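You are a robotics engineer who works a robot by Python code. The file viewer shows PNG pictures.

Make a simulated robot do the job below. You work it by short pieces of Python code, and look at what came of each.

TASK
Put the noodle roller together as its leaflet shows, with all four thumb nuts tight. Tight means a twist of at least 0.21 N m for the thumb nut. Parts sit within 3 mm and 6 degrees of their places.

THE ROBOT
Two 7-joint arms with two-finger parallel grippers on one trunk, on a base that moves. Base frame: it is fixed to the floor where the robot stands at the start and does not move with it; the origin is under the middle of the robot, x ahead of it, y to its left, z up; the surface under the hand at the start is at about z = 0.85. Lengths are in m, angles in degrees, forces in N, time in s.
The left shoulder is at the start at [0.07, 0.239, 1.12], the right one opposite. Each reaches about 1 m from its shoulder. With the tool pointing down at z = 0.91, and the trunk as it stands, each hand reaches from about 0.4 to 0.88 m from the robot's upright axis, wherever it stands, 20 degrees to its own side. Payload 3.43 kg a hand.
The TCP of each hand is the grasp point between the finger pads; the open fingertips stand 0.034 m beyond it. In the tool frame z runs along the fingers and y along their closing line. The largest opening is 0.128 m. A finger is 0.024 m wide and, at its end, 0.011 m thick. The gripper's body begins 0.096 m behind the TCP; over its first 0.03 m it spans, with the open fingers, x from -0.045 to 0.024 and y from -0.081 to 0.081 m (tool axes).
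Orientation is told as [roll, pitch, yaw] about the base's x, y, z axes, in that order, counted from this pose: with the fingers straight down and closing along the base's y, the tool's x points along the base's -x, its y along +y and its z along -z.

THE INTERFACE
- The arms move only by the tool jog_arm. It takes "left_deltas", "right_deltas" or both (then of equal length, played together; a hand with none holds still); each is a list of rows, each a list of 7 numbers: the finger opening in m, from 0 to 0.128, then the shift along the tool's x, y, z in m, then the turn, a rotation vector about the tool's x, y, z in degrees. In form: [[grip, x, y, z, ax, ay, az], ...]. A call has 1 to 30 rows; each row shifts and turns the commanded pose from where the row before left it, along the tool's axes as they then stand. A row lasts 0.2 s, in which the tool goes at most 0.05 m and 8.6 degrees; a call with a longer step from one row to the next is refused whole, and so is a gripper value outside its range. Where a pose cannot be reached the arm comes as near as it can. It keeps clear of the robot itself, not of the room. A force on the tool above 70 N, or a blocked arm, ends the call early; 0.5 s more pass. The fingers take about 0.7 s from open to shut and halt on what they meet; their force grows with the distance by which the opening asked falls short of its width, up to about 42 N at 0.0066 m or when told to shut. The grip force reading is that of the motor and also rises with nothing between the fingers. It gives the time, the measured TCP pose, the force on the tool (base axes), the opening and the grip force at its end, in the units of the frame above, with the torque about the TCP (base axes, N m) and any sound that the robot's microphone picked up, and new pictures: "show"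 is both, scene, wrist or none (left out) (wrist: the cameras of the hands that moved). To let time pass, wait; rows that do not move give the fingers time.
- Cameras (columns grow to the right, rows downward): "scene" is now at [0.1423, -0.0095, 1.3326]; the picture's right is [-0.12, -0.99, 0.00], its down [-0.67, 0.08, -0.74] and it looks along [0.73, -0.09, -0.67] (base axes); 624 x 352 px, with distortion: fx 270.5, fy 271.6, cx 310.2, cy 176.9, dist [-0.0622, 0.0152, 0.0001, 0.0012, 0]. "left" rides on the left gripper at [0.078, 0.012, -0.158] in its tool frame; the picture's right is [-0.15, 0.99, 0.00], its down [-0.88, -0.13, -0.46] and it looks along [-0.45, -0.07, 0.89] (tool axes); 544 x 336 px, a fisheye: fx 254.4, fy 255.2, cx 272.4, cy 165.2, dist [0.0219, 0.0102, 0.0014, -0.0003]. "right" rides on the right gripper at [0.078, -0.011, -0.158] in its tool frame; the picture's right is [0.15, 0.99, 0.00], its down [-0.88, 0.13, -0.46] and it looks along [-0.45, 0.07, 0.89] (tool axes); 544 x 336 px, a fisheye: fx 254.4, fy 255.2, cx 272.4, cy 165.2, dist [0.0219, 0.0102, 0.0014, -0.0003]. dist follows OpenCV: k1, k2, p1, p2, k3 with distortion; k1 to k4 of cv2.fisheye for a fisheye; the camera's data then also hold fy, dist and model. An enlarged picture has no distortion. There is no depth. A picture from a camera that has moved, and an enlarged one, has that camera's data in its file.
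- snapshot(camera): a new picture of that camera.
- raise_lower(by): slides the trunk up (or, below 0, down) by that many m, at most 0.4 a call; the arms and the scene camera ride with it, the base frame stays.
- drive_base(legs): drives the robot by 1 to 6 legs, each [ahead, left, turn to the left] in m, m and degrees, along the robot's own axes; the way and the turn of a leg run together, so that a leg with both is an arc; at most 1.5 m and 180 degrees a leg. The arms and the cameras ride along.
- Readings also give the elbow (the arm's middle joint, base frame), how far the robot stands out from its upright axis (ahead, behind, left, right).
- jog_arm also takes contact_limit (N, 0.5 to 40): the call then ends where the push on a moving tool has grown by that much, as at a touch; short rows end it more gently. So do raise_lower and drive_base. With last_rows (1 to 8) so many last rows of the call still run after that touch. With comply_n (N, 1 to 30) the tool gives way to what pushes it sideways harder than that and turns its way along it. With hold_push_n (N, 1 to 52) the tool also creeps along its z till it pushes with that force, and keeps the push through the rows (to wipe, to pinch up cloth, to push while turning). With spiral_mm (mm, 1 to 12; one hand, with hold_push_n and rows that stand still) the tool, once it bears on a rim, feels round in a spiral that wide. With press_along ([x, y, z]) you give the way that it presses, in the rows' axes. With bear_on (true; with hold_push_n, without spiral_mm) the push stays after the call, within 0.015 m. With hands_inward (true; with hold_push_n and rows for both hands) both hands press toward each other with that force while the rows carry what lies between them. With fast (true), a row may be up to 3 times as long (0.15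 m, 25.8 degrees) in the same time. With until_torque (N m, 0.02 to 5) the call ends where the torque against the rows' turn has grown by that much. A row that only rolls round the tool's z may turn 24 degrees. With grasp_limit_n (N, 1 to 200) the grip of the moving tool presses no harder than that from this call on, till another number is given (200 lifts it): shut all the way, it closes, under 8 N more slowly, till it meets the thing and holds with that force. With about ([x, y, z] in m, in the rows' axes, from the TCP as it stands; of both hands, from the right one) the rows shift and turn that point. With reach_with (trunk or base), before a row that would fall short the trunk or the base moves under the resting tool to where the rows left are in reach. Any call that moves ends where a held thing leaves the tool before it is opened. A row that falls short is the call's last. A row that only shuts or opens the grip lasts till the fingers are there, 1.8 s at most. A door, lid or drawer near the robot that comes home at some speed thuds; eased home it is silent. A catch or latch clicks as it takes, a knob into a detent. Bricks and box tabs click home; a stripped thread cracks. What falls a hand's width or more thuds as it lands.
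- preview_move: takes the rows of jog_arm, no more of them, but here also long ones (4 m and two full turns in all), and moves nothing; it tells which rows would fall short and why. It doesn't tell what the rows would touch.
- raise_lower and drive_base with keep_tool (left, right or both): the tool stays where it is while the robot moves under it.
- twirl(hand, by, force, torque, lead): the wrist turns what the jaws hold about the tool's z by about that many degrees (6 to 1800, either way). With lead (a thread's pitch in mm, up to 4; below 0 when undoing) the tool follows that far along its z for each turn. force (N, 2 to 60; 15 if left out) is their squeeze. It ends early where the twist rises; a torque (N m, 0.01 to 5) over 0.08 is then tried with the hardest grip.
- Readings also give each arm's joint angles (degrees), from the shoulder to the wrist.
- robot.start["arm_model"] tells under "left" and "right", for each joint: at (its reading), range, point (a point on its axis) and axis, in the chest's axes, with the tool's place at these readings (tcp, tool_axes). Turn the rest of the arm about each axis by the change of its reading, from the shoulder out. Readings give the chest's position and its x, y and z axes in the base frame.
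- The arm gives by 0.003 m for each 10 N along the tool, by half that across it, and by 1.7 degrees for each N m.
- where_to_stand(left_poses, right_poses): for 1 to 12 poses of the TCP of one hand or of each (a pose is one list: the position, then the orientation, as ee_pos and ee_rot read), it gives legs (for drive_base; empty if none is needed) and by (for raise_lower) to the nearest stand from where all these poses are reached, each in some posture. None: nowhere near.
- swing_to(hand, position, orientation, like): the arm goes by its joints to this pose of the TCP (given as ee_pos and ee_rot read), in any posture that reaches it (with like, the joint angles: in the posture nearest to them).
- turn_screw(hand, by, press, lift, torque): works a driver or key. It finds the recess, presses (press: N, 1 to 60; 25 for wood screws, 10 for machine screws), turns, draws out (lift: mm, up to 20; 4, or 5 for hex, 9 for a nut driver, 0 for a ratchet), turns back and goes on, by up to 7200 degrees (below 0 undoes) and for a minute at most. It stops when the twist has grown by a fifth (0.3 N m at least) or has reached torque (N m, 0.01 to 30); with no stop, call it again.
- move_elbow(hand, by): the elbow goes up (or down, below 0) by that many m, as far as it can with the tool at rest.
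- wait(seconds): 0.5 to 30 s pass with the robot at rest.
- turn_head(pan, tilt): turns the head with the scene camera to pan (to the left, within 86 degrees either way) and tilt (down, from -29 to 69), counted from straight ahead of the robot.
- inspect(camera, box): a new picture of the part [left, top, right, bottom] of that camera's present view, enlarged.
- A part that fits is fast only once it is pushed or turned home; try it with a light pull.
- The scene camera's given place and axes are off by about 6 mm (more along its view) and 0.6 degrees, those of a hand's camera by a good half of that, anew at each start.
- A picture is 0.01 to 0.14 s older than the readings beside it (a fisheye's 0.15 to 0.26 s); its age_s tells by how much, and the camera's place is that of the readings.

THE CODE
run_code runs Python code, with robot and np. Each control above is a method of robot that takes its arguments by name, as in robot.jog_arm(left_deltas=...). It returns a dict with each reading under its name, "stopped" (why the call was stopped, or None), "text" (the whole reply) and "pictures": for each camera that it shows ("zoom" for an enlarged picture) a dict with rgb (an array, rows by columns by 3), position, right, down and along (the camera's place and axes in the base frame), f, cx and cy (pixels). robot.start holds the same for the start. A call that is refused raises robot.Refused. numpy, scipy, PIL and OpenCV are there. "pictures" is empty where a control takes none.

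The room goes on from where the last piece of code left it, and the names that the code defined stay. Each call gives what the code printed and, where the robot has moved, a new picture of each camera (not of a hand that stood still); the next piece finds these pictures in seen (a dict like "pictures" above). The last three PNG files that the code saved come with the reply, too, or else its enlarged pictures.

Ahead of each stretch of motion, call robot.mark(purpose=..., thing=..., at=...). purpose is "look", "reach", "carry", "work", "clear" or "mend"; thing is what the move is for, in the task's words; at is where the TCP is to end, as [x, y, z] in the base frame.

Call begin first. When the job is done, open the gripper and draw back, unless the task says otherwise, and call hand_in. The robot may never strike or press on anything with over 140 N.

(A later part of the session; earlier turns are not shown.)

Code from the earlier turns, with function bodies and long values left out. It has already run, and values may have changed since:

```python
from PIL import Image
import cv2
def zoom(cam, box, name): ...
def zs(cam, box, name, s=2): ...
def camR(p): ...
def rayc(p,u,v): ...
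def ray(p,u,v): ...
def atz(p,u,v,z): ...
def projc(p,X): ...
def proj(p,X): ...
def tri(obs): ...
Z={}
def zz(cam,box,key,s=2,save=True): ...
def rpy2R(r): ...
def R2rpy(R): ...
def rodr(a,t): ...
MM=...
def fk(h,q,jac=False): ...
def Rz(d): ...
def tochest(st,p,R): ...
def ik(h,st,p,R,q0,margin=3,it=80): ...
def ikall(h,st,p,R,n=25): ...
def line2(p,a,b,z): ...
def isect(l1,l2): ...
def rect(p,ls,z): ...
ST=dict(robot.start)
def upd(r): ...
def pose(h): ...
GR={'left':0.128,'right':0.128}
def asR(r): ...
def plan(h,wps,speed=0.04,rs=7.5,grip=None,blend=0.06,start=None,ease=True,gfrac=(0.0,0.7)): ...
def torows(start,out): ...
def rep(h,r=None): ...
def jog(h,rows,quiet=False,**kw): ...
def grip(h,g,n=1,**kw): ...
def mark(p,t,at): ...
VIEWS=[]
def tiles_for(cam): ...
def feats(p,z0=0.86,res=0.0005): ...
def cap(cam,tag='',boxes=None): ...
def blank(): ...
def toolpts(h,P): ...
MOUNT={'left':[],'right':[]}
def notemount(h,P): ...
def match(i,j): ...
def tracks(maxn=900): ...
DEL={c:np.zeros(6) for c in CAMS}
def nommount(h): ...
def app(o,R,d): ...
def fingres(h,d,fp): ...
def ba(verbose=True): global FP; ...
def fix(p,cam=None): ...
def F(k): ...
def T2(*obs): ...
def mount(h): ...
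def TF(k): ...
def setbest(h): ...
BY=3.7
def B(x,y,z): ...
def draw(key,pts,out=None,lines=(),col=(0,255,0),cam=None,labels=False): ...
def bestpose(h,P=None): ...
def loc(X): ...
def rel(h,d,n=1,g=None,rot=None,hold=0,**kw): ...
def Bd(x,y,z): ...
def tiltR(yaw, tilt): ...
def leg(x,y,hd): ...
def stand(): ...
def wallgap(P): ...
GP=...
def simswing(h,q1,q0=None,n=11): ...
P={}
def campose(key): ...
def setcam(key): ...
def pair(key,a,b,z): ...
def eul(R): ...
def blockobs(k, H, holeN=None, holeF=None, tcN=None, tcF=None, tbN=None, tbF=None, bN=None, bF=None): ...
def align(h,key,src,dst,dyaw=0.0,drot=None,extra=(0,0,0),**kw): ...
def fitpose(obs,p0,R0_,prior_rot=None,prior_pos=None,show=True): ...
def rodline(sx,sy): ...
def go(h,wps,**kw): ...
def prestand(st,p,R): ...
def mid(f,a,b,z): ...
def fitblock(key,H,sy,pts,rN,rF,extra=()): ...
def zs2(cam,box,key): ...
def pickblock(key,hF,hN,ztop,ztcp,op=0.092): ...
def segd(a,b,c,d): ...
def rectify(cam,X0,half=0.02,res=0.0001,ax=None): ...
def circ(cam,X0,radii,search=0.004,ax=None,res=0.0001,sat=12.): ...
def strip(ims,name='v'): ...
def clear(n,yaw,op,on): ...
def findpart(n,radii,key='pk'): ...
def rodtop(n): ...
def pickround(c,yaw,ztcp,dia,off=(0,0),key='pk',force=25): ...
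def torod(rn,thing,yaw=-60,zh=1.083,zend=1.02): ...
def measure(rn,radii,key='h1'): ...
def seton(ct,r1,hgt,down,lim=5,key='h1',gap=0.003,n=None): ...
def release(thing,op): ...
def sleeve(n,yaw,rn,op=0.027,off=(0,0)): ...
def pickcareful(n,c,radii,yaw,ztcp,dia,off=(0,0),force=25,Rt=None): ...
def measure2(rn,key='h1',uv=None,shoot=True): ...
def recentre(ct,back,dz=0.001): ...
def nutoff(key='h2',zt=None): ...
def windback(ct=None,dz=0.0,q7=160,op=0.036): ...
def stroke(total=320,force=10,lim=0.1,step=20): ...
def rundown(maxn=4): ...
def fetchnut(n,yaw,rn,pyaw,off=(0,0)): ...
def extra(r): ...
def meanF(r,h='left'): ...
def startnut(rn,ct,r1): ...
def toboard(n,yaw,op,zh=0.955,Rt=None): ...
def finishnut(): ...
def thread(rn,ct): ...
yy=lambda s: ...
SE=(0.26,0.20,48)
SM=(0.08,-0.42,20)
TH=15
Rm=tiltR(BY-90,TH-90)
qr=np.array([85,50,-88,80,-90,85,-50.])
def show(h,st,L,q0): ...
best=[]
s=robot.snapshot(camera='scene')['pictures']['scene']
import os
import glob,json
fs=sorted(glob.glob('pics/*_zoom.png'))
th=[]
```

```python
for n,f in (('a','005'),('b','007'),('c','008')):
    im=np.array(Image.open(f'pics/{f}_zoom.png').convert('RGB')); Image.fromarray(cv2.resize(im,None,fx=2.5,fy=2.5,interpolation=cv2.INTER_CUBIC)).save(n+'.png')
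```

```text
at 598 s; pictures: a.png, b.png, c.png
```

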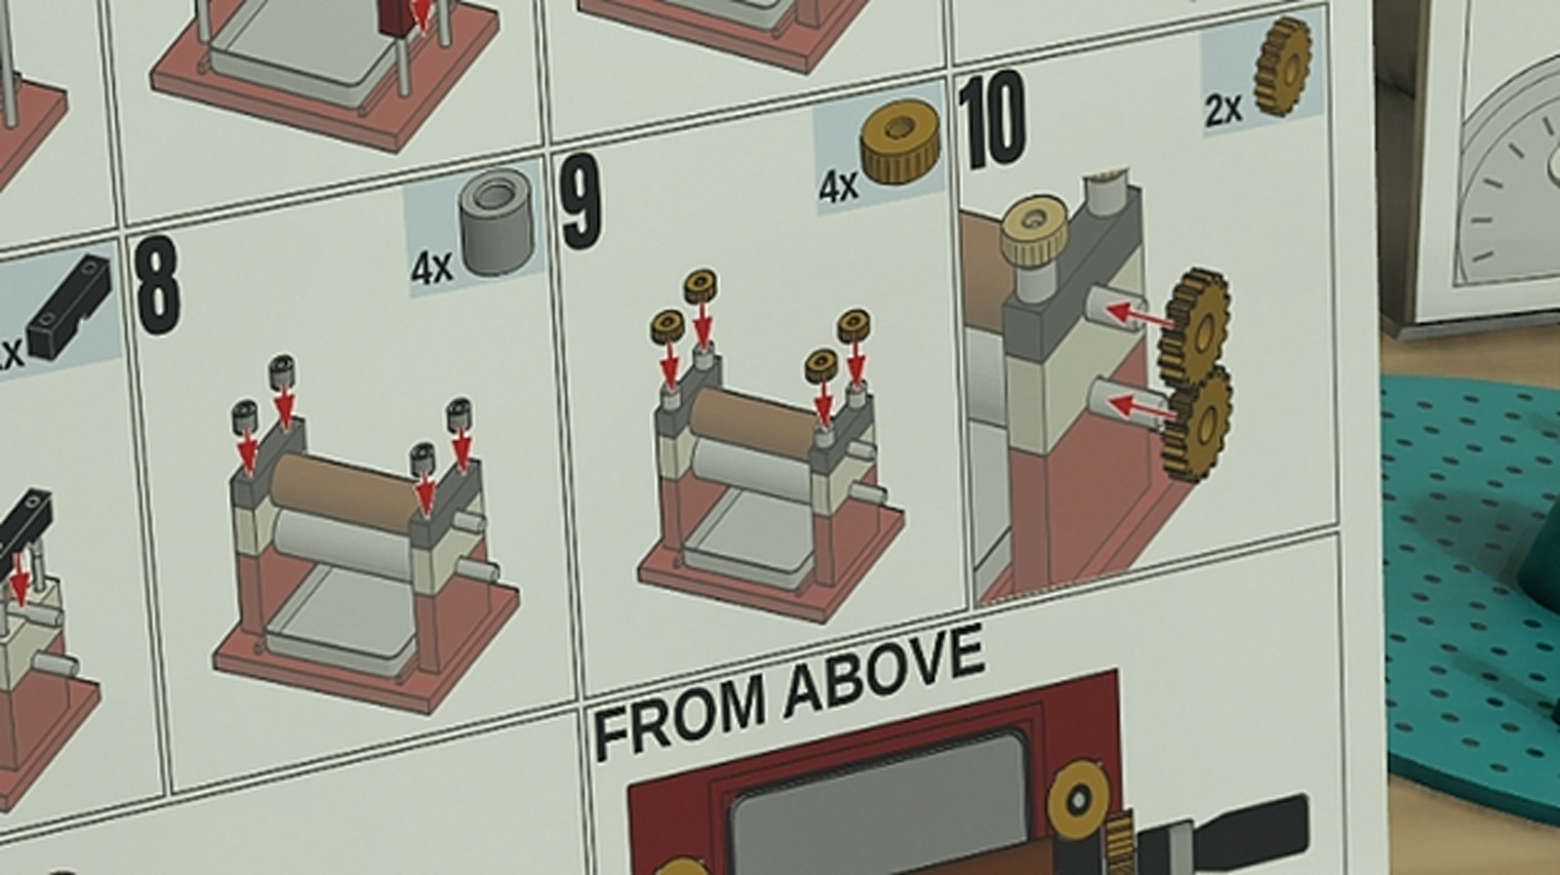

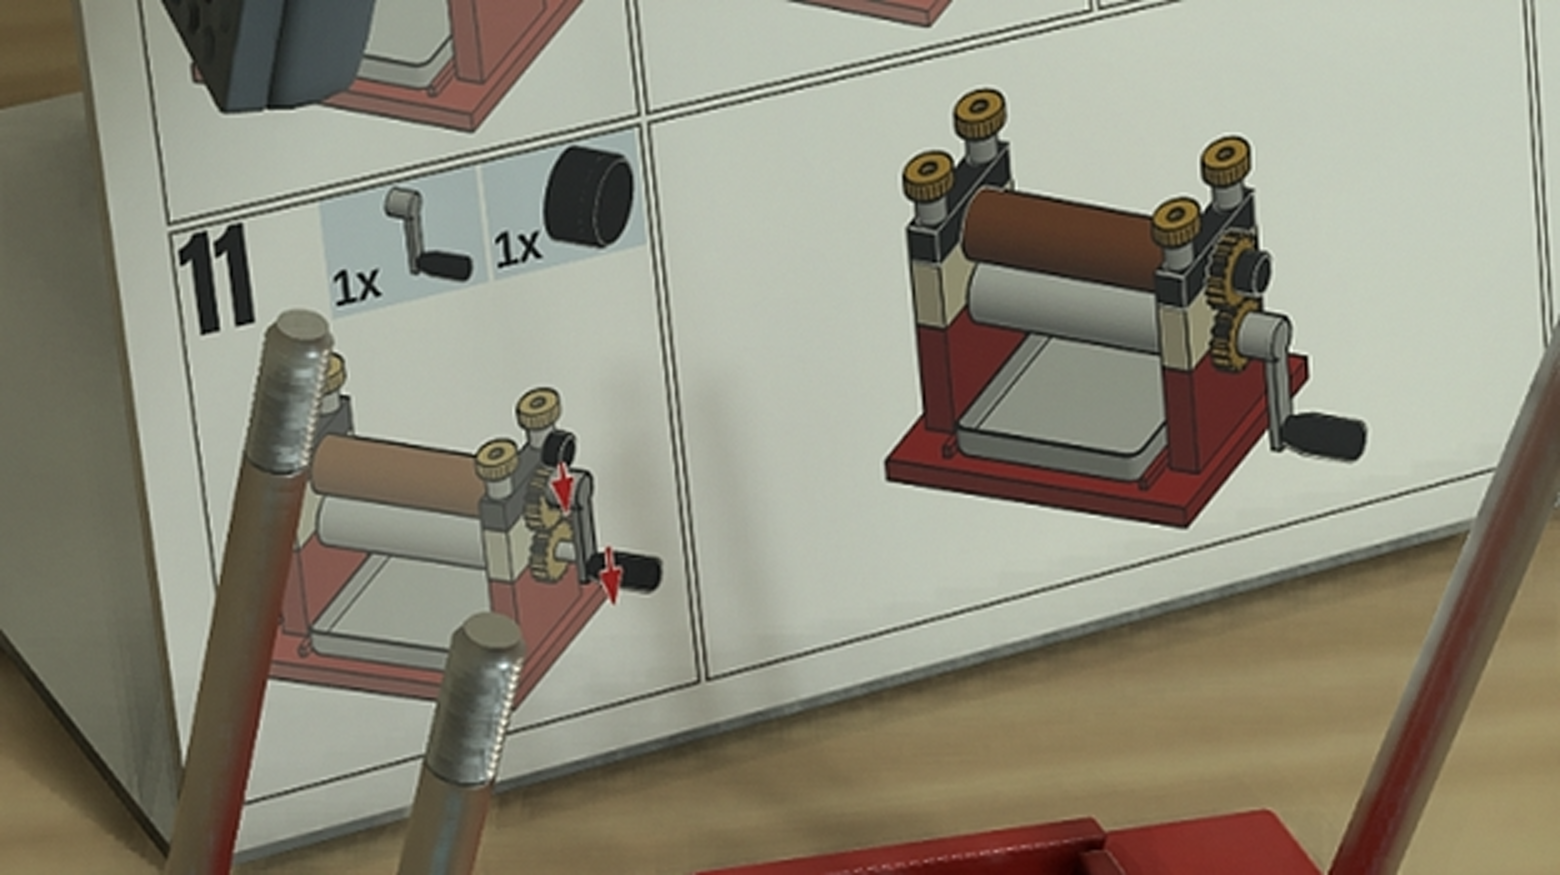

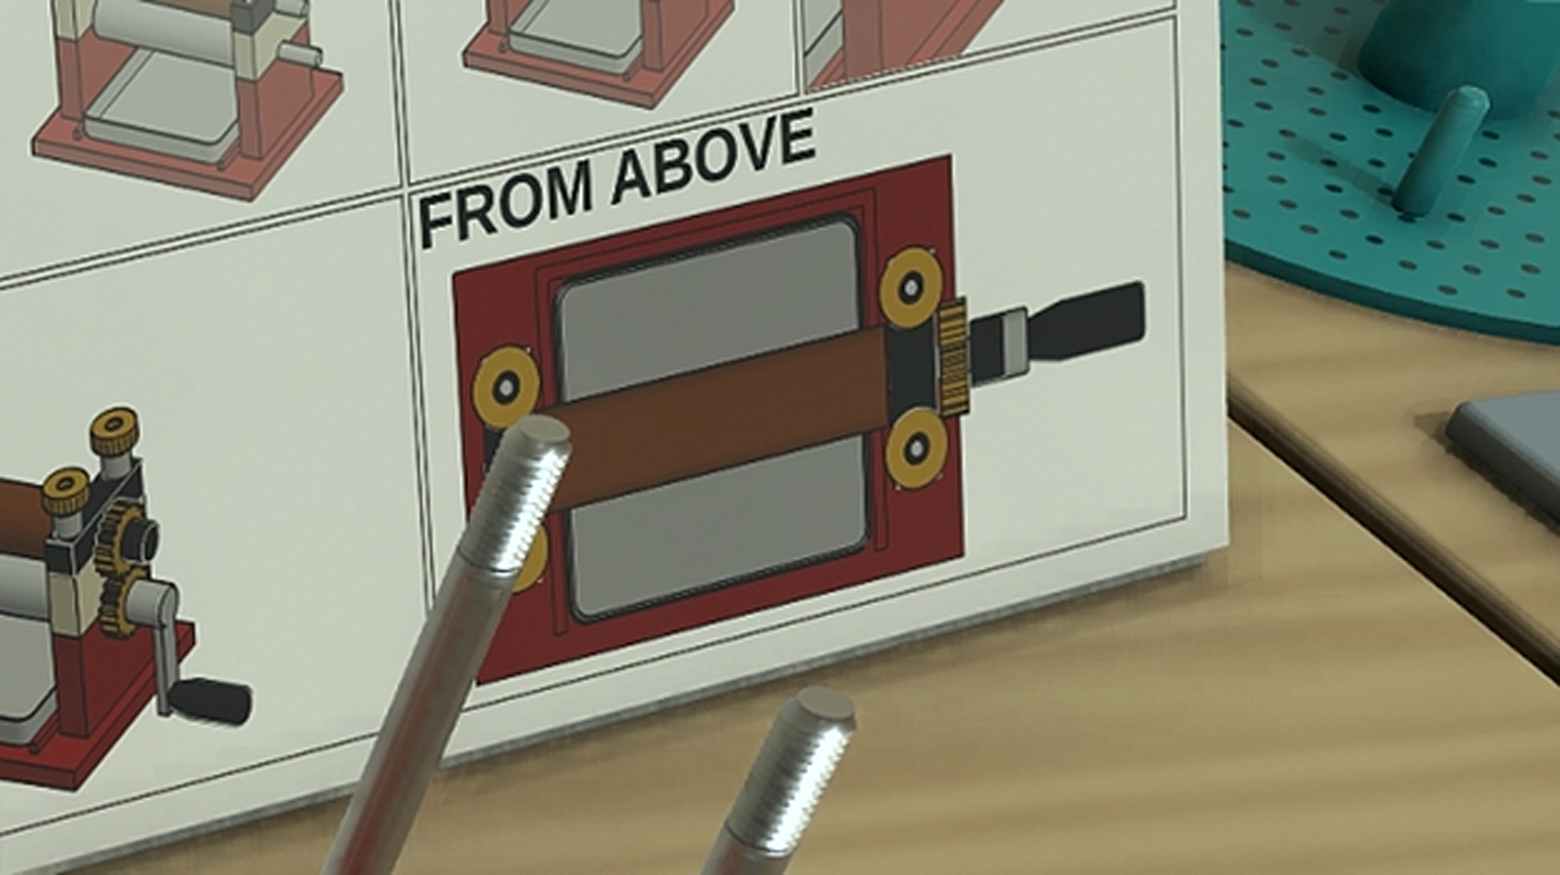

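```python
print(MM['right']['rng'].T); print(GP)
def rf(st,p): return Rz(st[2])@np.array([p[0],p[1],0])+[st[0],st[1],p[2]]
qL0=np.array(ST['left_joint angles']); qR0=np.array(ST['right_joint angles'])
def armW(h,st,q):
    p,R,pts=fk(h,q); Q=Rz(st[2]); o=np.array([st[0],st[1],1.288]); return Q@p+o,Q@R,pts@Q.T+o
def pickpose(n,yaw,tilt):
    R=tiltR(yaw,tilt); c=np.array([P[n][0],P[n][1],0.866]); return c-R[:,2]*0.029,R
for st in [(0.26,0.2,48),(0.3,0.2,40),(0.33,0.2,30),(0.33,0.15,30),(0.34,0.25,20),(0.35,0.18,20),(0.3,0.12,40),(0.3,0.1,50)]:
    print(st,'left elbow gap',np.round(wallgap(armW('left',st,qL0)[2][3])[1],3))
    show('right',st,[('g1',*pickpose('gear1',45,20)),('g2',*pickpose('gear2',45,20)),('cap',*pickpose('cap',-12,22))],[90,20,-80,60,-70,80,-90])
```

```text
[[ -66.  -23. -147.    2. -164. -115. -172.]
 [ 170.  147.  147.  144.  164.  115.  172.]]
[[-0.045 -0.081 -0.096]
 [-0.045 -0.081 -0.14 ]
 [-0.045  0.081 -0.096]
 [-0.045  0.081 -0.14 ]
 [ 0.024 -0.081 -0.096]
 [ 0.024 -0.081 -0.14 ]
 [ 0.024  0.081 -0.096]
 [ 0.024  0.081 -0.14 ]
 [-0.012 -0.075  0.034]
 [-0.012  0.075  0.034]
 [ 0.012 -0.075  0.034]
 [ 0.012  0.075  0.034]
 [ 0.11  -0.03  -0.175]
 [ 0.11   0.03  -0.175]
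 [-0.05   0.    -0.236]
 [ 0.05   0.    -0.236]
 [ 0.     0.05  -0.236]
 [ 0.    -0.05  -0.236]]
(0.26, 0.2, 48) left elbow gap -0.0
   g1 0.0 [  80.   39. -101.   90. -117.   62. -116.] elb [0.9  0.18 1.22] wr [0.86 0.5  1.12] 0.589
   g2 0.0 [  79.   46. -102.  102. -122.   64. -111.] elb [0.91 0.13 1.22] wr [0.84 0.44 1.12] 0.535
   cap 0.0 [  80.   13. -106.   37. -104.   71.  -89.] elb [0.81 0.35 1.21] wr [0.95 0.65 1.11] 0.746
(0.3, 0.2, 40) left elbow gap 0.031
   g1 0.0 [  81.   27. -103.   89. -117.   63. -114.] elb [0.91 0.18 1.22] wr [0.86 0.5  1.12] 0.597
   g2 0.1 [  80.   34. -104.  101. -122.   66. -108.] elb [0.92 0.13 1.22] wr [0.84 0.44 1.12] 0.541
   cap 0.1 [  80.   -0. -107.   30. -103.   71.  -90.] elb [0.81 0.35 1.21] wr [0.95 0.65 1.11] 0.756
(0.33, 0.2, 30) left elbow gap 0.082
   g1 0.1 [  81.   12. -104.   83. -116.   63. -115.] elb [0.9  0.18 1.22] wr [0.86 0.5  1.12] 0.621
   g2 0.0 [  81.   20. -105.   96. -120.   65. -109.] elb [0.92 0.13 1.22] wr [0.84 0.44 1.12] 0.564
   cap 11.4 [  73.  -20. -111.    5.  -95.   68. -112.] elb [0.76 0.36 1.2 ] wr [0.94 0.63 1.11] 0.767
(0.33, 0.15, 30) left elbow gap 0.132
   g1 0.2 [  81.    5. -104.   72. -112.   62. -120.] elb [0.88 0.18 1.22] wr [0.86 0.5  1.12] 0.66
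   g2 0.0 [  81.   13. -105.   87. -117.   64. -112.] elb [0.9  0.12 1.22] wr [0.84 0.44 1.12] 0.602
   cap 43.4 [  75.  -20.  -90.   13. -121.   69.  -98.] elb [0.75 0.32 1.19] wr [0.92 0.6  1.12] 0.768
(0.34, 0.25, 20) left elbow gap 0.096
   g1 0.0 [  81.    6. -105.   83. -116.   63. -118.] elb [0.89 0.18 1.21] wr [0.86 0.5  1.12] 0.618
   g2 0.0 [  81.   14. -105.   96. -120.   65. -113.] elb [0.9  0.12 1.21] wr [0.84 0.44 1.12] 0.563
   cap 13.2 [  74.  -20.  -90.   25. -124.   74.  -97.] elb [0.78 0.34 1.18] wr [0.94 0.63 1.11] 0.761
(0.35, 0.18, 20) left elbow gap 0.167
   g1 0.0 [  80.   -4. -105.   70. -112.   62. -122.] elb [0.87 0.18 1.21] wr [0.86 0.5  1.12] 0.665
   g2 0.0 [  81.    4. -106.   86. -117.   64. -114.] elb [0.89 0.12 1.22] wr [0.84 0.44 1.12] 0.608
   cap 157.4 [  74.  -20.  -91.    5. -122.   71. -103.] elb [0.82 0.24 1.18] wr [0.98 0.52 1.1 ] 0.757
(0.3, 0.12, 40) left elbow gap 0.111
   g1 0.0 [  81.   16. -103.   72. -112.   62. -120.] elb [0.88 0.18 1.22] wr [0.86 0.5  1.12] 0.658
   g2 0.0 [  81.   24. -104.   88. -117.   64. -112.] elb [0.9  0.13 1.22] wr [0.84 0.44 1.12] 0.601
   cap 147.7 [  76.  -16. -143.    5.  -59.   72. -108.] elb [0.75 0.32 1.22] wr [0.87 0.6  1.08] 0.757
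(0.3, 0.1, 50) left elbow gap 0.097
   g1 0.0 [  81.   28. -103.   80. -114.   63. -114.] elb [0.91 0.18 1.22] wr [0.86 0.5  1.12] 0.633
   g2 0.0 [  81.   35. -103.   94. -119.   65. -107.] elb [0.93 0.13 1.22] wr [0.84 0.44 1.12] 0.575
   cap 236.1 [  74.   -9. -143.    7.  -58.   73. -110.] elb [0.69 0.36 1.12] wr [0.84 0.64 1.01] 0.767
at 598 s; pictures: none, as the robot has not moved
```

```python
s0=(0,0,0,1.288)
res=[]
for pos in [(0.38,0.12,1.25),(0.40,0.16,1.2),(0.36,0.16,1.28),(0.40,0.14,1.18),(0.33,0.18,1.3)]:
  for yaw in (180,140,100,60,20):
    R=rpy2R([0,0,yaw])
    best=None
    for q0 in ([154,25,-129,131,137,-59,91],[150,20,-140,130,140,-60,0],[130,15,-120,130,120,-70,-30],[160,10,-140,130,150,-60,-30],[140,0,-140,130,150,-60,-30],[140,20,-140,130,150,-60,-30]):
        q,e,W=ik('left',s0,pos,R,q0,margin=6)
        if e<1e-3:
            rad=np.hypot(W[3,0],W[3,1])
            if best is None or rad<best[0]: best=(rad,q,W)
    if best: print(pos,yaw,round(best[0],3),best[1].round(0),best[2][3].round(2))
```

```text
(0.38, 0.12, 1.25) 180 0.525 [ 144.   31. -117.  130.  130.  -68. -100.] [0.3  0.43 1.59]
(0.38, 0.12, 1.25) 140 0.554 [ 137.   33. -108.  130.  127.  -74. -135.] [0.33 0.45 1.56]
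(0.38, 0.12, 1.25) 100 0.405 [ 162.   17. -141.  130.  148.  -51.  157.] [0.21 0.34 1.68]
(0.38, 0.12, 1.25) 60 0.405 [ 162.   17. -141.  130.  149.  -51.  117.] [0.21 0.34 1.68]
(0.38, 0.12, 1.25) 20 0.405 [ 162.   17. -141.  130.  149.  -51.   77.] [0.21 0.34 1.68]
(0.4, 0.16, 1.2) 180 0.55 [ 142.   34. -126.  133.  123.  -63. -102.] [0.31 0.46 1.57]
(0.4, 0.16, 1.2) 140 0.576 [ 136.   37. -117.  133.  120.  -70. -138.] [0.33 0.47 1.54]
(0.4, 0.16, 1.2) 100 0.48 [ 153.   25. -141.  133.  132.  -50.  166.] [0.27 0.4  1.63]
(0.4, 0.16, 1.2) 60 0.48 [ 153.   25. -141.  133.  132.  -50.  126.] [0.27 0.4  1.63]
(0.4, 0.16, 1.2) 20 0.48 [ 153.   25. -141.  133.  132.  -50.   86.] [0.27 0.4  1.63]
(0.36, 0.16, 1.28) 180 0.541 [ 149.   37. -117.  132.  134.  -73. -104.] [0.26 0.47 1.59]
(0.36, 0.16, 1.28) 140 0.567 [ 142.   40. -108.  132.  131.  -79. -138.] [0.29 0.49 1.56]
(0.36, 0.16, 1.28) 100 0.462 [ 164.   28. -137.  132.  144.  -61.  161.] [0.19 0.42 1.66]
(0.36, 0.16, 1.28) 60 0.462 [ 164.   28. -137.  132.  144.  -61.  121.] [0.19 0.42 1.66]
(0.36, 0.16, 1.28) 20 0.463 [ 164.   28. -136.  132.  144.  -61.   81.] [0.2  0.42 1.66]
(0.4, 0.14, 1.18) 180 0.541 [ 140.   30. -126.  134.  120.  -60.  -99.] [0.33 0.43 1.57]
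(0.4, 0.14, 1.18) 140 0.568 [ 134.   34. -118.  134.  117.  -67. -135.] [0.35 0.45 1.54]
(0.4, 0.14, 1.18) 100 0.619 [ 114.   38.  -94.  134.  111.  -85. -166.] [0.39 0.48 1.43]
(0.4, 0.14, 1.18) 60 0.467 [ 151.   21. -141.  134.  131.  -46.  129.] [0.28 0.37 1.63]
(0.4, 0.14, 1.18) 20 0.467 [ 151.   21. -141.  134.  131.  -46.   89.] [0.28 0.37 1.63]
(0.33, 0.18, 1.3) 180 0.548 [ 154.   41. -116.  134.  138.  -77. -104.] [0.23 0.5  1.59]
(0.33, 0.18, 1.3) 140 0.572 [ 146.   43. -106.  134.  135.  -82. -138.] [0.26 0.51 1.56]
(0.33, 0.18, 1.3) 100 0.611 [ 126.   44.  -81.  134.  132.  -95. -166.] [0.33 0.51 1.49]
(0.33, 0.18, 1.3) 60 0.507 [ 164.   36. -129.  134.  142.  -70.  127.] [0.19 0.47 1.63]
(0.33, 0.18, 1.3) 20 0.506 [ 164.   36. -129.  134.  142.  -69.   87.] [0.18 0.47 1.63]
at 598 s; pictures: none, as the robot has not moved
```

```python
st=stand()
TUCKp=rf(st,(0.39,0.14,1.22)); TUCKR=rpy2R([0,0,166])
qT,e,W=ik('left',st,TUCKp,TUCKR,[157,21,-140,132,140,-50,-28],margin=6); print(qT.round(0),e,W[3])
ql,e,W=ik('left',st,np.array([0.504,-0.195,1.10]),rpy2R([0,0,166]),qL0); print(ql.round(0))
simswing('left',qT,ql,n=7)
Rm=tiltR(BY-90,15-90); print(Rm.round(3))
for SG in [(0.30,0.12,40),(0.28,0.10,45),(0.25,0.08,45)]:
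  print(SG)
  show('right',SG,[(f'g1 {y}',*pickpose('gear1',y,15)) for y in (45,0,-20)]+[(f'g2 {y}',*pickpose('gear2',y,15)) for y in (0,-20)],[90,20,-80,60,-70,80,-90])
for SM in [(0.08,-0.42,20),(0.08,-0.36,10),(0.1,-0.32,0),(0.1,-0.45,10),(0.12,-0.36,20),(0.1,-0.35,30)]:
  print(SM)
  show('right',SM,[('pre',B(0,-0.20,0.9265)-Rm[:,2]*0.03,Rm),('lo',B(0,-0.10,0.9265)-Rm[:,2]*0.03,Rm),('up',B(0,-0.10,0.9625)-Rm[:,2]*0.03,Rm)],[27,64,-66,120,-38,18,-96])
```

```text
[ 147.   30. -127.  132.  129.  -61.  -73.] 1.3667667996740347e-06 [0.7601 0.2416 1.6016]
[ 91.   8. -84. 116.  94. -95. -41.]
0.0 [ 0.504 -0.195  1.1  ] tilt 0 gap [0.528 0.859] zmin 1.066 elbow [ 0.79 -0.02  1.3 ]
0.2 [ 0.532 -0.17   1.115] tilt 3 gap [0.508 0.838] zmin 1.077 elbow [0.8  0.01 1.37]
0.3 [ 0.56  -0.143  1.132] tilt 6 gap [0.485 0.815] zmin 1.092 elbow [0.81 0.04 1.43]
0.5 [ 0.585 -0.115  1.153] tilt 7 gap [0.46  0.789] zmin 1.11 elbow [0.8  0.08 1.49]
0.7 [ 0.605 -0.085  1.175] tilt 6 gap [0.436 0.762] zmin 1.133 elbow [0.79 0.13 1.53]
0.8 [ 0.618 -0.057  1.197] tilt 4 gap [0.414 0.733] zmin 1.158 elbow [0.78 0.19 1.57]
1.0 [ 0.625 -0.032  1.22 ] tilt 0 gap [0.396 0.704] zmin 1.186 elbow [0.76 0.24 1.6 ]
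[[-0.017  0.998 -0.062]
 [ 0.258  0.065  0.964]
 [ 0.966  0.    -0.259]]
(0.3, 0.12, 40)
   g1 45 0.0 [  80.   14. -101.   67. -106.   65. -126.] elb [0.87 0.19 1.21] wr [0.88 0.52 1.12] 0.677
   g1 0 0.0 [  82.    5. -106.   56. -103.   73.  -84.] elb [0.84 0.24 1.22] wr [0.86 0.57 1.12] 0.706
   g1 -20 0.1 [  82.    1. -107.   47.  -99.   77.  -69.] elb [0.81 0.27 1.22] wr [0.86 0.59 1.12] 0.728
   g2 0 0.0 [  84.   14. -107.   76. -107.   74.  -73.] elb [0.88 0.19 1.24] wr [0.84 0.51 1.12] 0.647
   g2 -20 0.0 [  84.   11. -108.   69. -102.   78.  -57.] elb [0.86 0.21 1.24] wr [0.84 0.53 1.12] 0.669
(0.28, 0.1, 45)
   g1 45 0.0 [  80.   18. -100.   65. -105.   65. -128.] elb [0.86 0.19 1.21] wr [0.88 0.52 1.12] 0.683
   g1 0 0.0 [  82.   10. -105.   54. -102.   73.  -85.] elb [0.82 0.25 1.22] wr [0.86 0.57 1.12] 0.712
   g1 -20 0.2 [  82.    5. -106.   45.  -99.   77.  -71.] elb [0.8  0.27 1.22] wr [0.86 0.59 1.12] 0.733
   g2 0 0.0 [  83.   19. -106.   74. -106.   74.  -75.] elb [0.87 0.19 1.23] wr [0.84 0.51 1.12] 0.653
   g2 -20 0.0 [  84.   16. -107.   68. -102.   78.  -59.] elb [0.85 0.21 1.24] wr [0.84 0.53 1.12] 0.674
(0.25, 0.08, 45)
   g1 45 0.0 [  79.   14.  -99.   53. -102.   64. -137.] elb [0.81 0.2  1.21] wr [0.88 0.52 1.12] 0.716
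   g1 0 0.1 [  81.    5. -104.   39. -100.   72.  -96.] elb [0.77 0.25 1.21] wr [0.86 0.57 1.12] 0.744
   g1 -20 0.1 [  79.   -4. -104.   19.  -96.   76.  -87.] elb [0.71 0.3  1.2 ] wr [0.86 0.59 1.12] 0.765
   g2 0 0.0 [  83.   17. -106.   64. -104.   73.  -82.] elb [0.83 0.19 1.23] wr [0.84 0.51 1.12] 0.685
   g2 -20 0.1 [  83.   13. -107.   57. -100.   77.  -67.] elb [0.81 0.21 1.23] wr [0.84 0.53 1.12] 0.706
(0.08, -0.42, 20)
   pre 0.0 [   9.   74.  -48.  116.  -23.   31. -112.] elb [ 0.4  -0.99  1.15] wr [ 0.57 -0.73  1.  ] 0.465
   lo 0.1 [ 27.  64. -66. 120. -38.  18. -96.] elb [ 0.45 -0.94  1.11] wr [ 0.56 -0.64  1.  ] 0.447
   up 0.0 [ 33.  67. -69. 124. -40.  15. -90.] elb [ 0.46 -0.94  1.13] wr [ 0.56 -0.64  1.03] 0.424
(0.08, -0.36, 10)
   pre 0.0 [  23.   68.  -55.  109.  -31.   43. -104.] elb [ 0.34 -0.95  1.13] wr [ 0.57 -0.73  1.  ] 0.503
   lo 0.1 [ 35.  60. -69. 114. -40.  29. -94.] elb [ 0.39 -0.91  1.1 ] wr [ 0.56 -0.64  1.  ] 0.478
   up 0.0 [ 40.  62. -72. 118. -40.  27. -89.] elb [ 0.4  -0.92  1.12] wr [ 0.56 -0.63  1.03] 0.457
(0.1, -0.32, 0)
   pre 0.0 [ 34.  61. -63. 104. -36.  51. -99.] elb [ 0.31 -0.92  1.11] wr [ 0.57 -0.73  1.  ] 0.527
   lo 0.0 [ 41.  54. -74. 110. -42.  37. -92.] elb [ 0.36 -0.89  1.09] wr [ 0.56 -0.63  1.  ] 0.497
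   up 0.0 [ 45.  56. -75. 114. -43.  35. -87.] elb [ 0.36 -0.9   1.11] wr [ 0.56 -0.63  1.03] 0.477
(0.1, -0.45, 10)
   pre 0.0 [ 33.  62. -68. 116. -39.  29. -95.] elb [ 0.4  -1.01  1.1 ] wr [ 0.57 -0.73  1.  ] 0.469
   lo 0.0 [ 45.  51. -84. 117. -50.  15. -82.] elb [ 0.47 -0.95  1.09] wr [ 0.56 -0.63  1.  ] 0.462
   up 0.1 [ 52.  53. -88. 121. -52.  12. -76.] elb [ 0.48 -0.95  1.12] wr [ 0.56 -0.64  1.03] 0.439
(0.12, -0.36, 20)
   pre 0.0 [ -11.   82.  -37.  118.   -8.   35. -131.] elb [ 0.42 -0.96  1.21] wr [ 0.57 -0.73  1.  ] 0.455
   lo 0.0 [  10.   71.  -53.  124.  -29.   21. -109.] elb [ 0.44 -0.92  1.14] wr [ 0.56 -0.63  1.  ] 0.423
   up 0.0 [  14.   75.  -55.  129.  -28.   19. -106.] elb [ 0.45 -0.93  1.16] wr [ 0.56 -0.63  1.03] 0.399
(0.1, -0.35, 30)
   pre 0.1 [ -16.   95.  -51.  117.   28.   45. -169.] elb [ 0.51 -0.89  1.29] wr [ 0.57 -0.73  1.  ] 0.463
   lo 0.0 [ -29.   78.  -21.  124.   -1.   23. -138.] elb [ 0.47 -0.9   1.19] wr [ 0.56 -0.64  1.  ] 0.423
   up 0.2 [ -39.   84.  -11.  129.   12.   22. -148.] elb [ 0.49 -0.9   1.23] wr [ 0.56 -0.63  1.03] 0.398
at 598 s; pictures: none, as the robot has not moved
```

```python
def go2(wl,wr,kl={},kr={},**kw):
    a=torows(*plan('left',wl,**kl)); b=torows(*plan('right',wr,**kr)); n=max(len(a),len(b))
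    a+=[[a[-1][0],0,0,0,0,0,0]]*(n-len(a)); b+=[[b[-1][0],0,0,0,0,0,0]]*(n-len(b))
    t=robot.preview_move(left_deltas=a,right_deltas=b)['text']
    if t.count('every row is in reach')<1 or 'short' in t: raise RuntimeError(t)
    r=upd(robot.jog_arm(left_deltas=a,right_deltas=b,**kw)); GR['left']=a[-1][0]; GR['right']=b[-1][0]; rep('left'); rep('right',r); return r
SG=(0.30,0.12,40); SM=(0.08,-0.38,10)
qT,e,W=ik('left',st,TUCKp,TUCKR,[156,22,-139,132,138,-51,-62],margin=6); print(qT.round(0),e,W[3],np.hypot(W[3,0]-st[0],W[3,1]-st[1]))
release('thumb nut',0.037)
p,R=pose('left')
go2([([p[0],p[1],1.10],None)],[(rf(st,(0.54,-0.30,1.2)),tiltR(-40+st[2],6))],kl=dict(speed=0.02),kr=dict(grip=0.05))
mark('clear','thumb nut',TUCKp)
r=upd(robot.swing_to(hand='left',position=[float(x) for x in TUCKp],orientation=[0,0,166],like=[float(x) for x in qT])); rep('left',r); print(ST['stands out'])
```

```text
[ 152.   26. -134.  132.  133.  -55.  -79.] 7.271421384607092e-07 [0.7269 0.2397 1.6295] 0.48474957243111455
left t 601.9 pos [0.5044, -0.1947, 1.1004] rot [0.1, 0.2, 166.3] F [-0.7, -0.3, 0.1] T [-0.01, 0.0, 0.0] open 0.0371 gf 0.1 
   q [91.9, 8.2, -83.3, 118.0, 94.5, -95.4, -38.3] elbow [0.793, -0.0196, 1.3042] stopped None
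right t 601.9 pos [0.418, -0.4456, 1.2015] rot [0.0, -6.0, -85.3] F [-0.9, 0.2, 0.6] T [-0.02, -0.03, 0.03] open 0.0502 gf 0.1 
   q [106.7, 53.0, -87.1, 115.7, -79.9, 101.5, -76.6] elbow [0.0944, -0.4931, 1.3695] stopped None
   TEXT: ["left joints allow a turn about the tool's z of: [130.0, -210.0]", "right joints allow a turn about the tool's z of: [250.0, -90.0]"]
left t 605.3 pos [0.6259, -0.0326, 1.2209] rot [-0.1, 0.1, 165.9] F [-0.3, -0.2, -0.4] T [0.03, 0.03, -0.01] open 0.0371 gf 0.0 
   q [150.0, 29.1, -128.8, 133.7, 130.2, -59.2, -74.0] elbow [0.7496, 0.2451, 1.6126] stopped None
[0.589, 0.299, 0.507, 0.635]
at 605 s; pictures: scene, right, left
```

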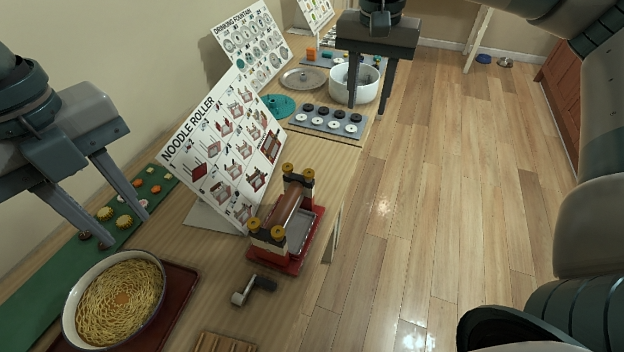

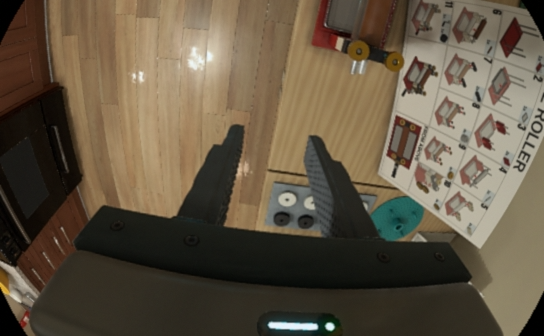

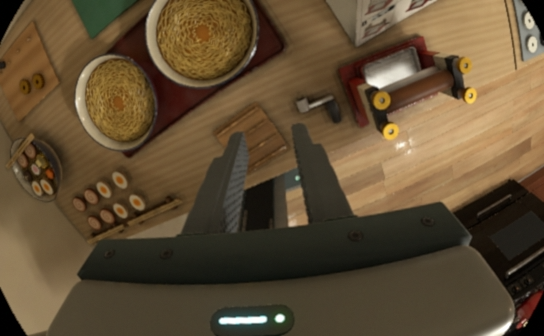

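```python
sn=robot.snapshot(camera='right')['pictures']['right']; notemount('right',sn); print(len(MOUNT['right']))
zz('right',[325,25,405,105],'sh1'); zz('right',[380,110,470,200],'lf1'); zz('scene',[215,260,295,320],'cr2')
```

```text
7
at 605 s; pictures: sh1.png, lf1.png, cr2.png
```

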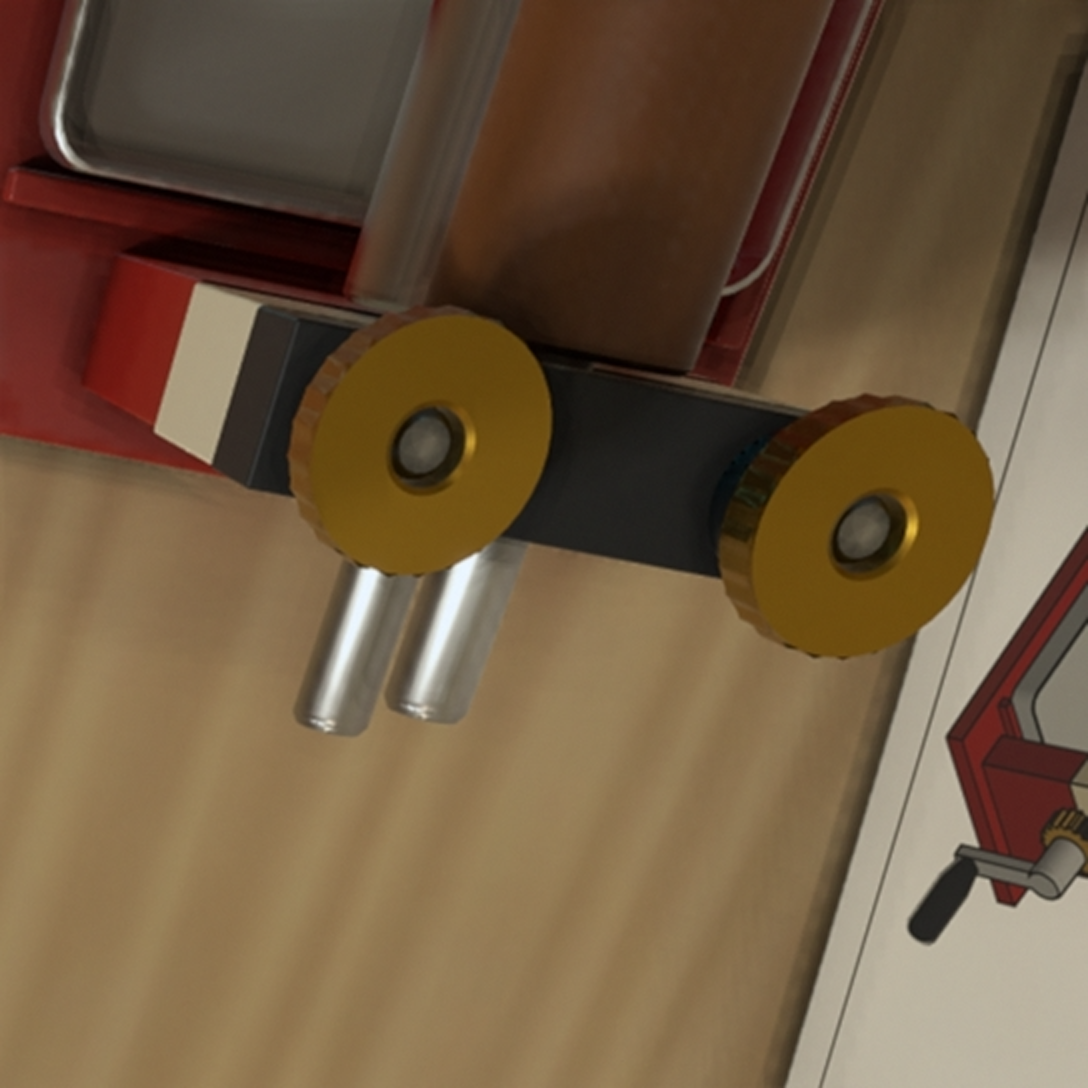

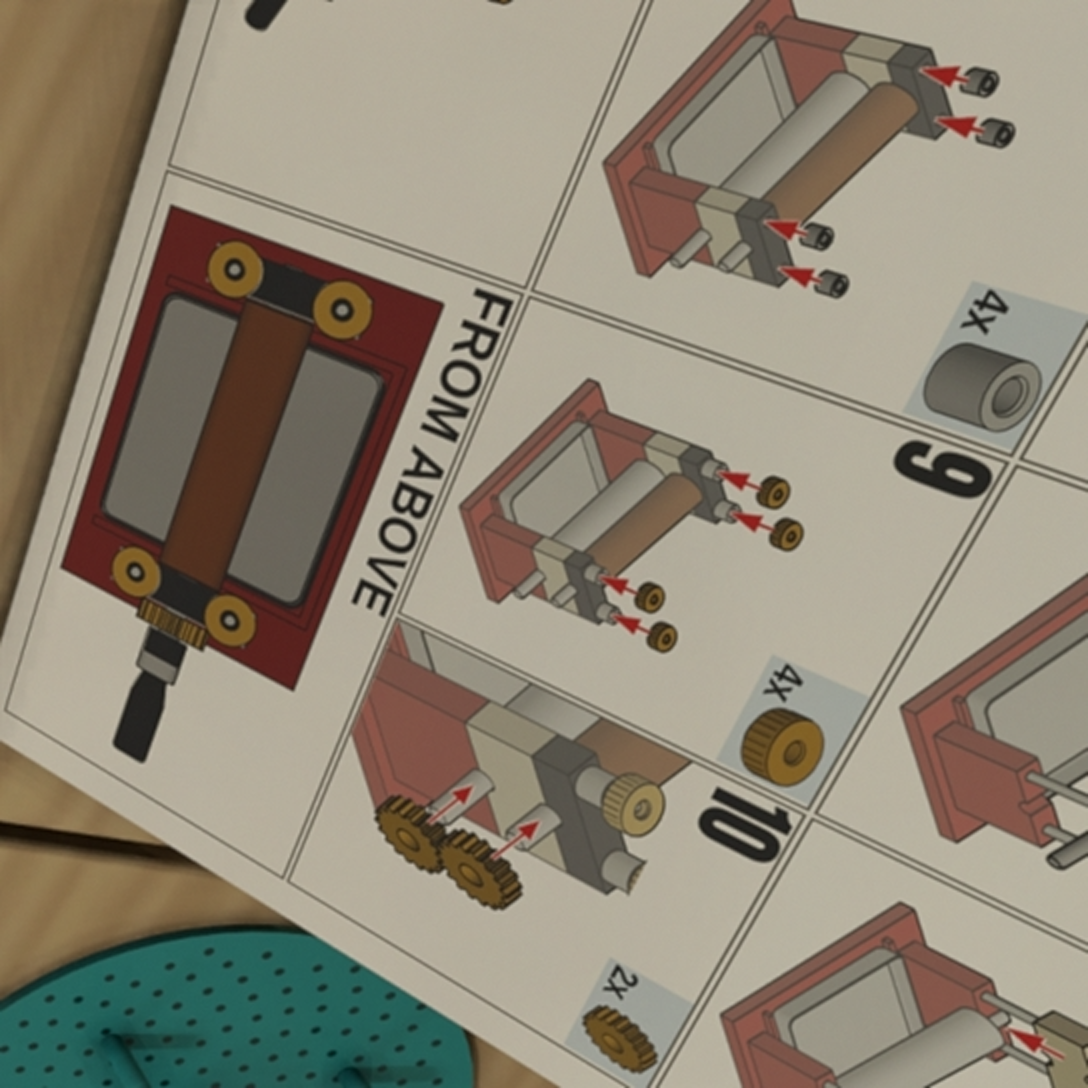

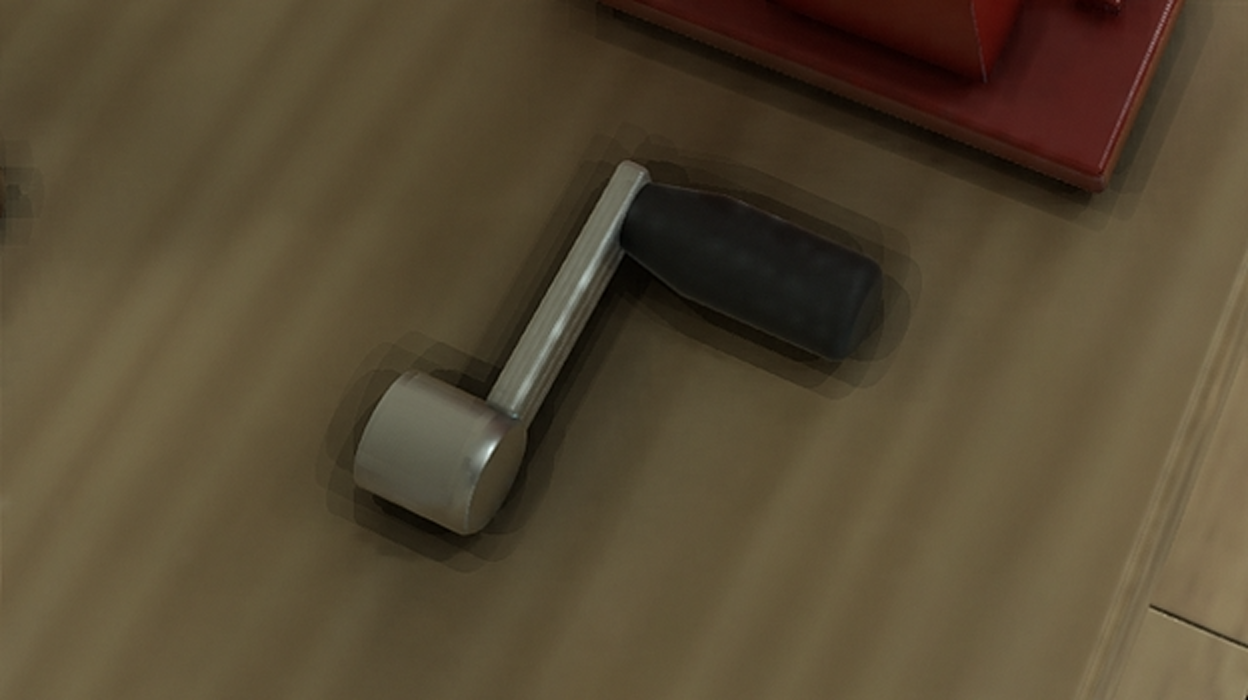

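```python
zz('left',[280,80,360,140],'cr3',save=False); zz('scene',[235,150,335,290],'as1',save=False)
n0=len(VIEWS)
cap('right','A_r'); cap('scene','A_s'); cap('left','A_l')
mark('reach','gear',pickpose('gear1',45,15)[0])
r=upd(robot.drive_base(legs=[leg(*SG)])); print(ST['robot x, y, heading'],ST['stopped'],extra(r)); rep('right')
```

```text
view 16 right A_r 5925
view 17 scene A_s 17243
view 18 left A_l 6446
[0.3008, 0.1183, 41.2] None []
right t 609.3 pos [0.8967, 0.2492, 1.2021] rot [0.0, -6.0, 1.2] F [-0.3, 0.5, -0.9] T [-0.01, 0.02, -0.02] open 0.0502 gf 0.0 
   q [106.8, 52.9, -87.1, 115.4, -79.9, 101.6, -76.8] elbow [0.9284, -0.0815, 1.3712] stopped None
at 609 s; pictures: scene, right, left, 755_zoom.png, 756_zoom.png, 757_zoom.png
```

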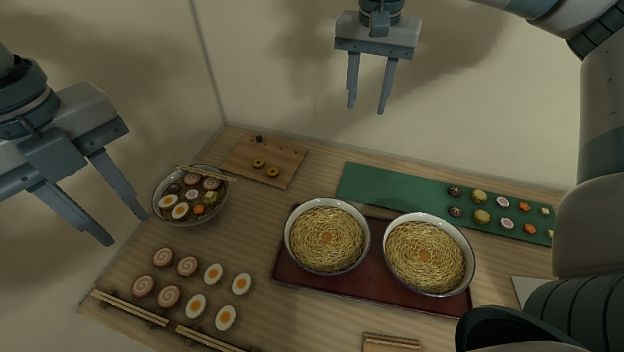

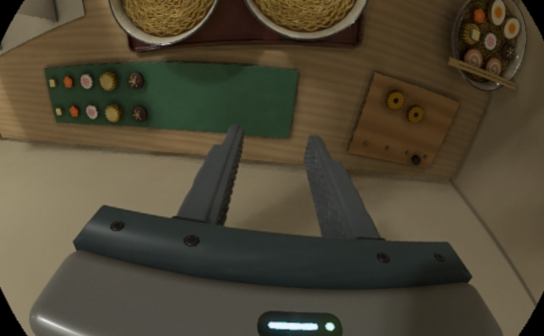

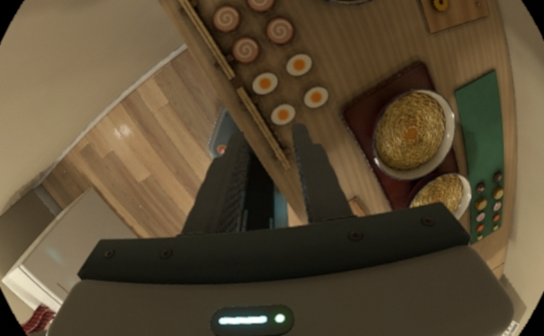

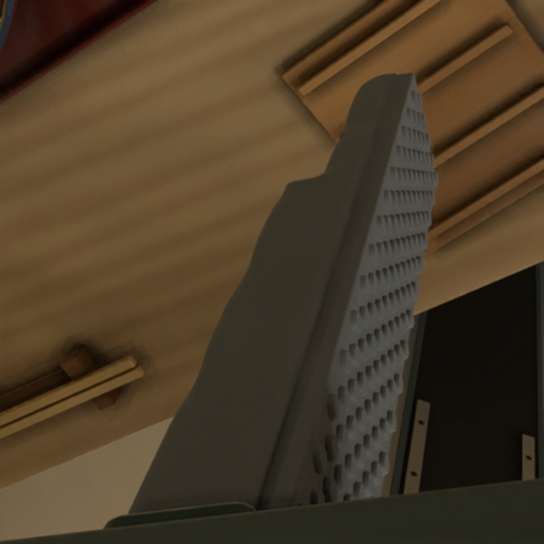

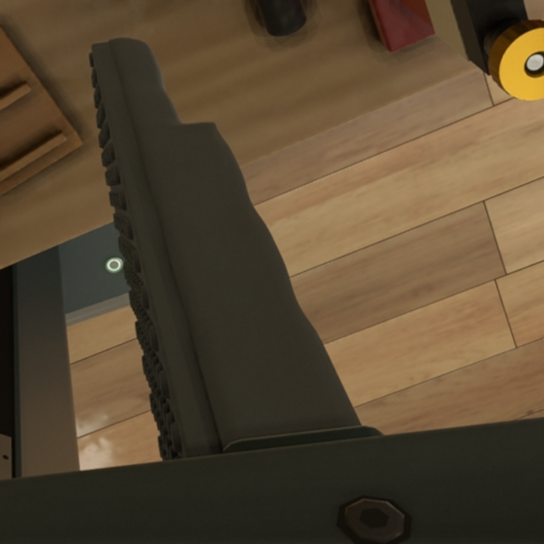

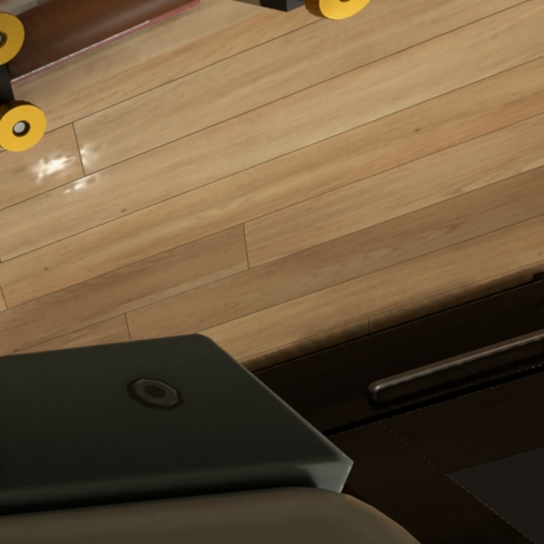

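```python
sn=robot.snapshot(camera='right')['pictures']['right']; notemount('right',sn)
cap('right','G_r'); cap('scene','G_s')
D0={k:v.copy() for k,v in DEL.items()}
import time; t0=time.time()
try: X=ba()
except Exception as e: print('ERR',e)
print(time.time()-t0); print(D0)
zz('right',[370,75,440,145],'gz1'); zz('scene',[235,125,300,185],'gz2'); zz('right',[395,135,440,180],'gz3')
```

```text
view 19 right G_r 4186
view 20 scene G_s 11599
tracks 4058 median res mrad 0.21053389419847302 fp [ 0.0649  0.0119  0.0339 -0.    ]
scene [0.21 2.07 0.15] [-0.033 -0.293  0.434]
left [1.08 0.64 1.6 ] [-0.24   0.365 -0.02 ]
right [-2.88  0.61  2.67] [ 0.204  0.28  -0.009]
0 scene start 333 [ 0.2  0.1 -0.2] [-0.01 -0.01  0.  ]
1 left start 223 [-0.3 -0.4  0.3] [ 0.02  0.   -0.01]
2 right start 263 [ 0.3 -0.2 -0.4] [-0.04 -0.    0.02]
3 scene up 718 [ 0.1  0.2 -0.1] [-0.   -0.01  0.03]
4 left up 349 [-0.   0.1 -0.1] [-0.03 -0.03  0.03]
5 right up 905 [-0.5  0.2 -0.1] [ 0.   -0.   -0.08]
6 right tray 49 [0.2 0.2 0.8] [-0.03 -0.04 -0.06]
7 scene tray 992 [-0.1 -0.1 -0. ] [ 0.    0.01 -0.01]
8 right park 209 [ 0.8 -0.9 -0.1] [0.2  0.14 0.03]
9 left A 308 [ 0.4 -0.1 -0.3] [ 0.02 -0.04 -0.03]
10 scene A 795 [-0.1 -0.2  0.1] [ 0.01  0.02 -0.01]
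11 left red 49 [-0.3 -0.1  0.7] [-0.03  0.01  0.02]
12 left bowl 339 [-1.   0.2  0.2] [-0.02  0.04 -0.02]
13 left L 414 [ 0.2 -0.3 -0.6] [ 0.08 -0.   -0.04]
14 left ro 726 [ 0.1  0.7 -0.5] [-0.02 -0.04  0.02]
15 left rev 109 [ 0.3 -0.3  0. ] [0.   0.   0.07]
16 right A_r 240 [-0.8  0.3 -0.6] [-0.04  0.01  0.  ]
17 scene A_s 906 [ 0.1  0.1 -0.2] [0.01 0.01 0.  ]
18 left A_l 488 [-1.   0.6  0.3] [-0.03 -0.01 -0.02]
19 right G_r 265 [-0.3  0.5  0.5] [-0.13 -0.11  0.01]
20 scene G_s 741 [-0.2 -0.   0.3] [-0.01 -0.02 -0.  ]
fing 1.8 1.3
90.79718589782715
{'scene': array([ 0.    ,  0.002 , -0.0005, -0.0001, -0.0049,  0.0075]), 'left': array([ 0.0011,  0.0007,  0.0007, -0.0045,  0.006 , -0.0003]), 'right': array([-0.0026,  0.0007,  0.0019,  0.004 ,  0.0046, -0.0002])}
at 609 s; pictures: gz1.png, gz2.png, gz3.png
```

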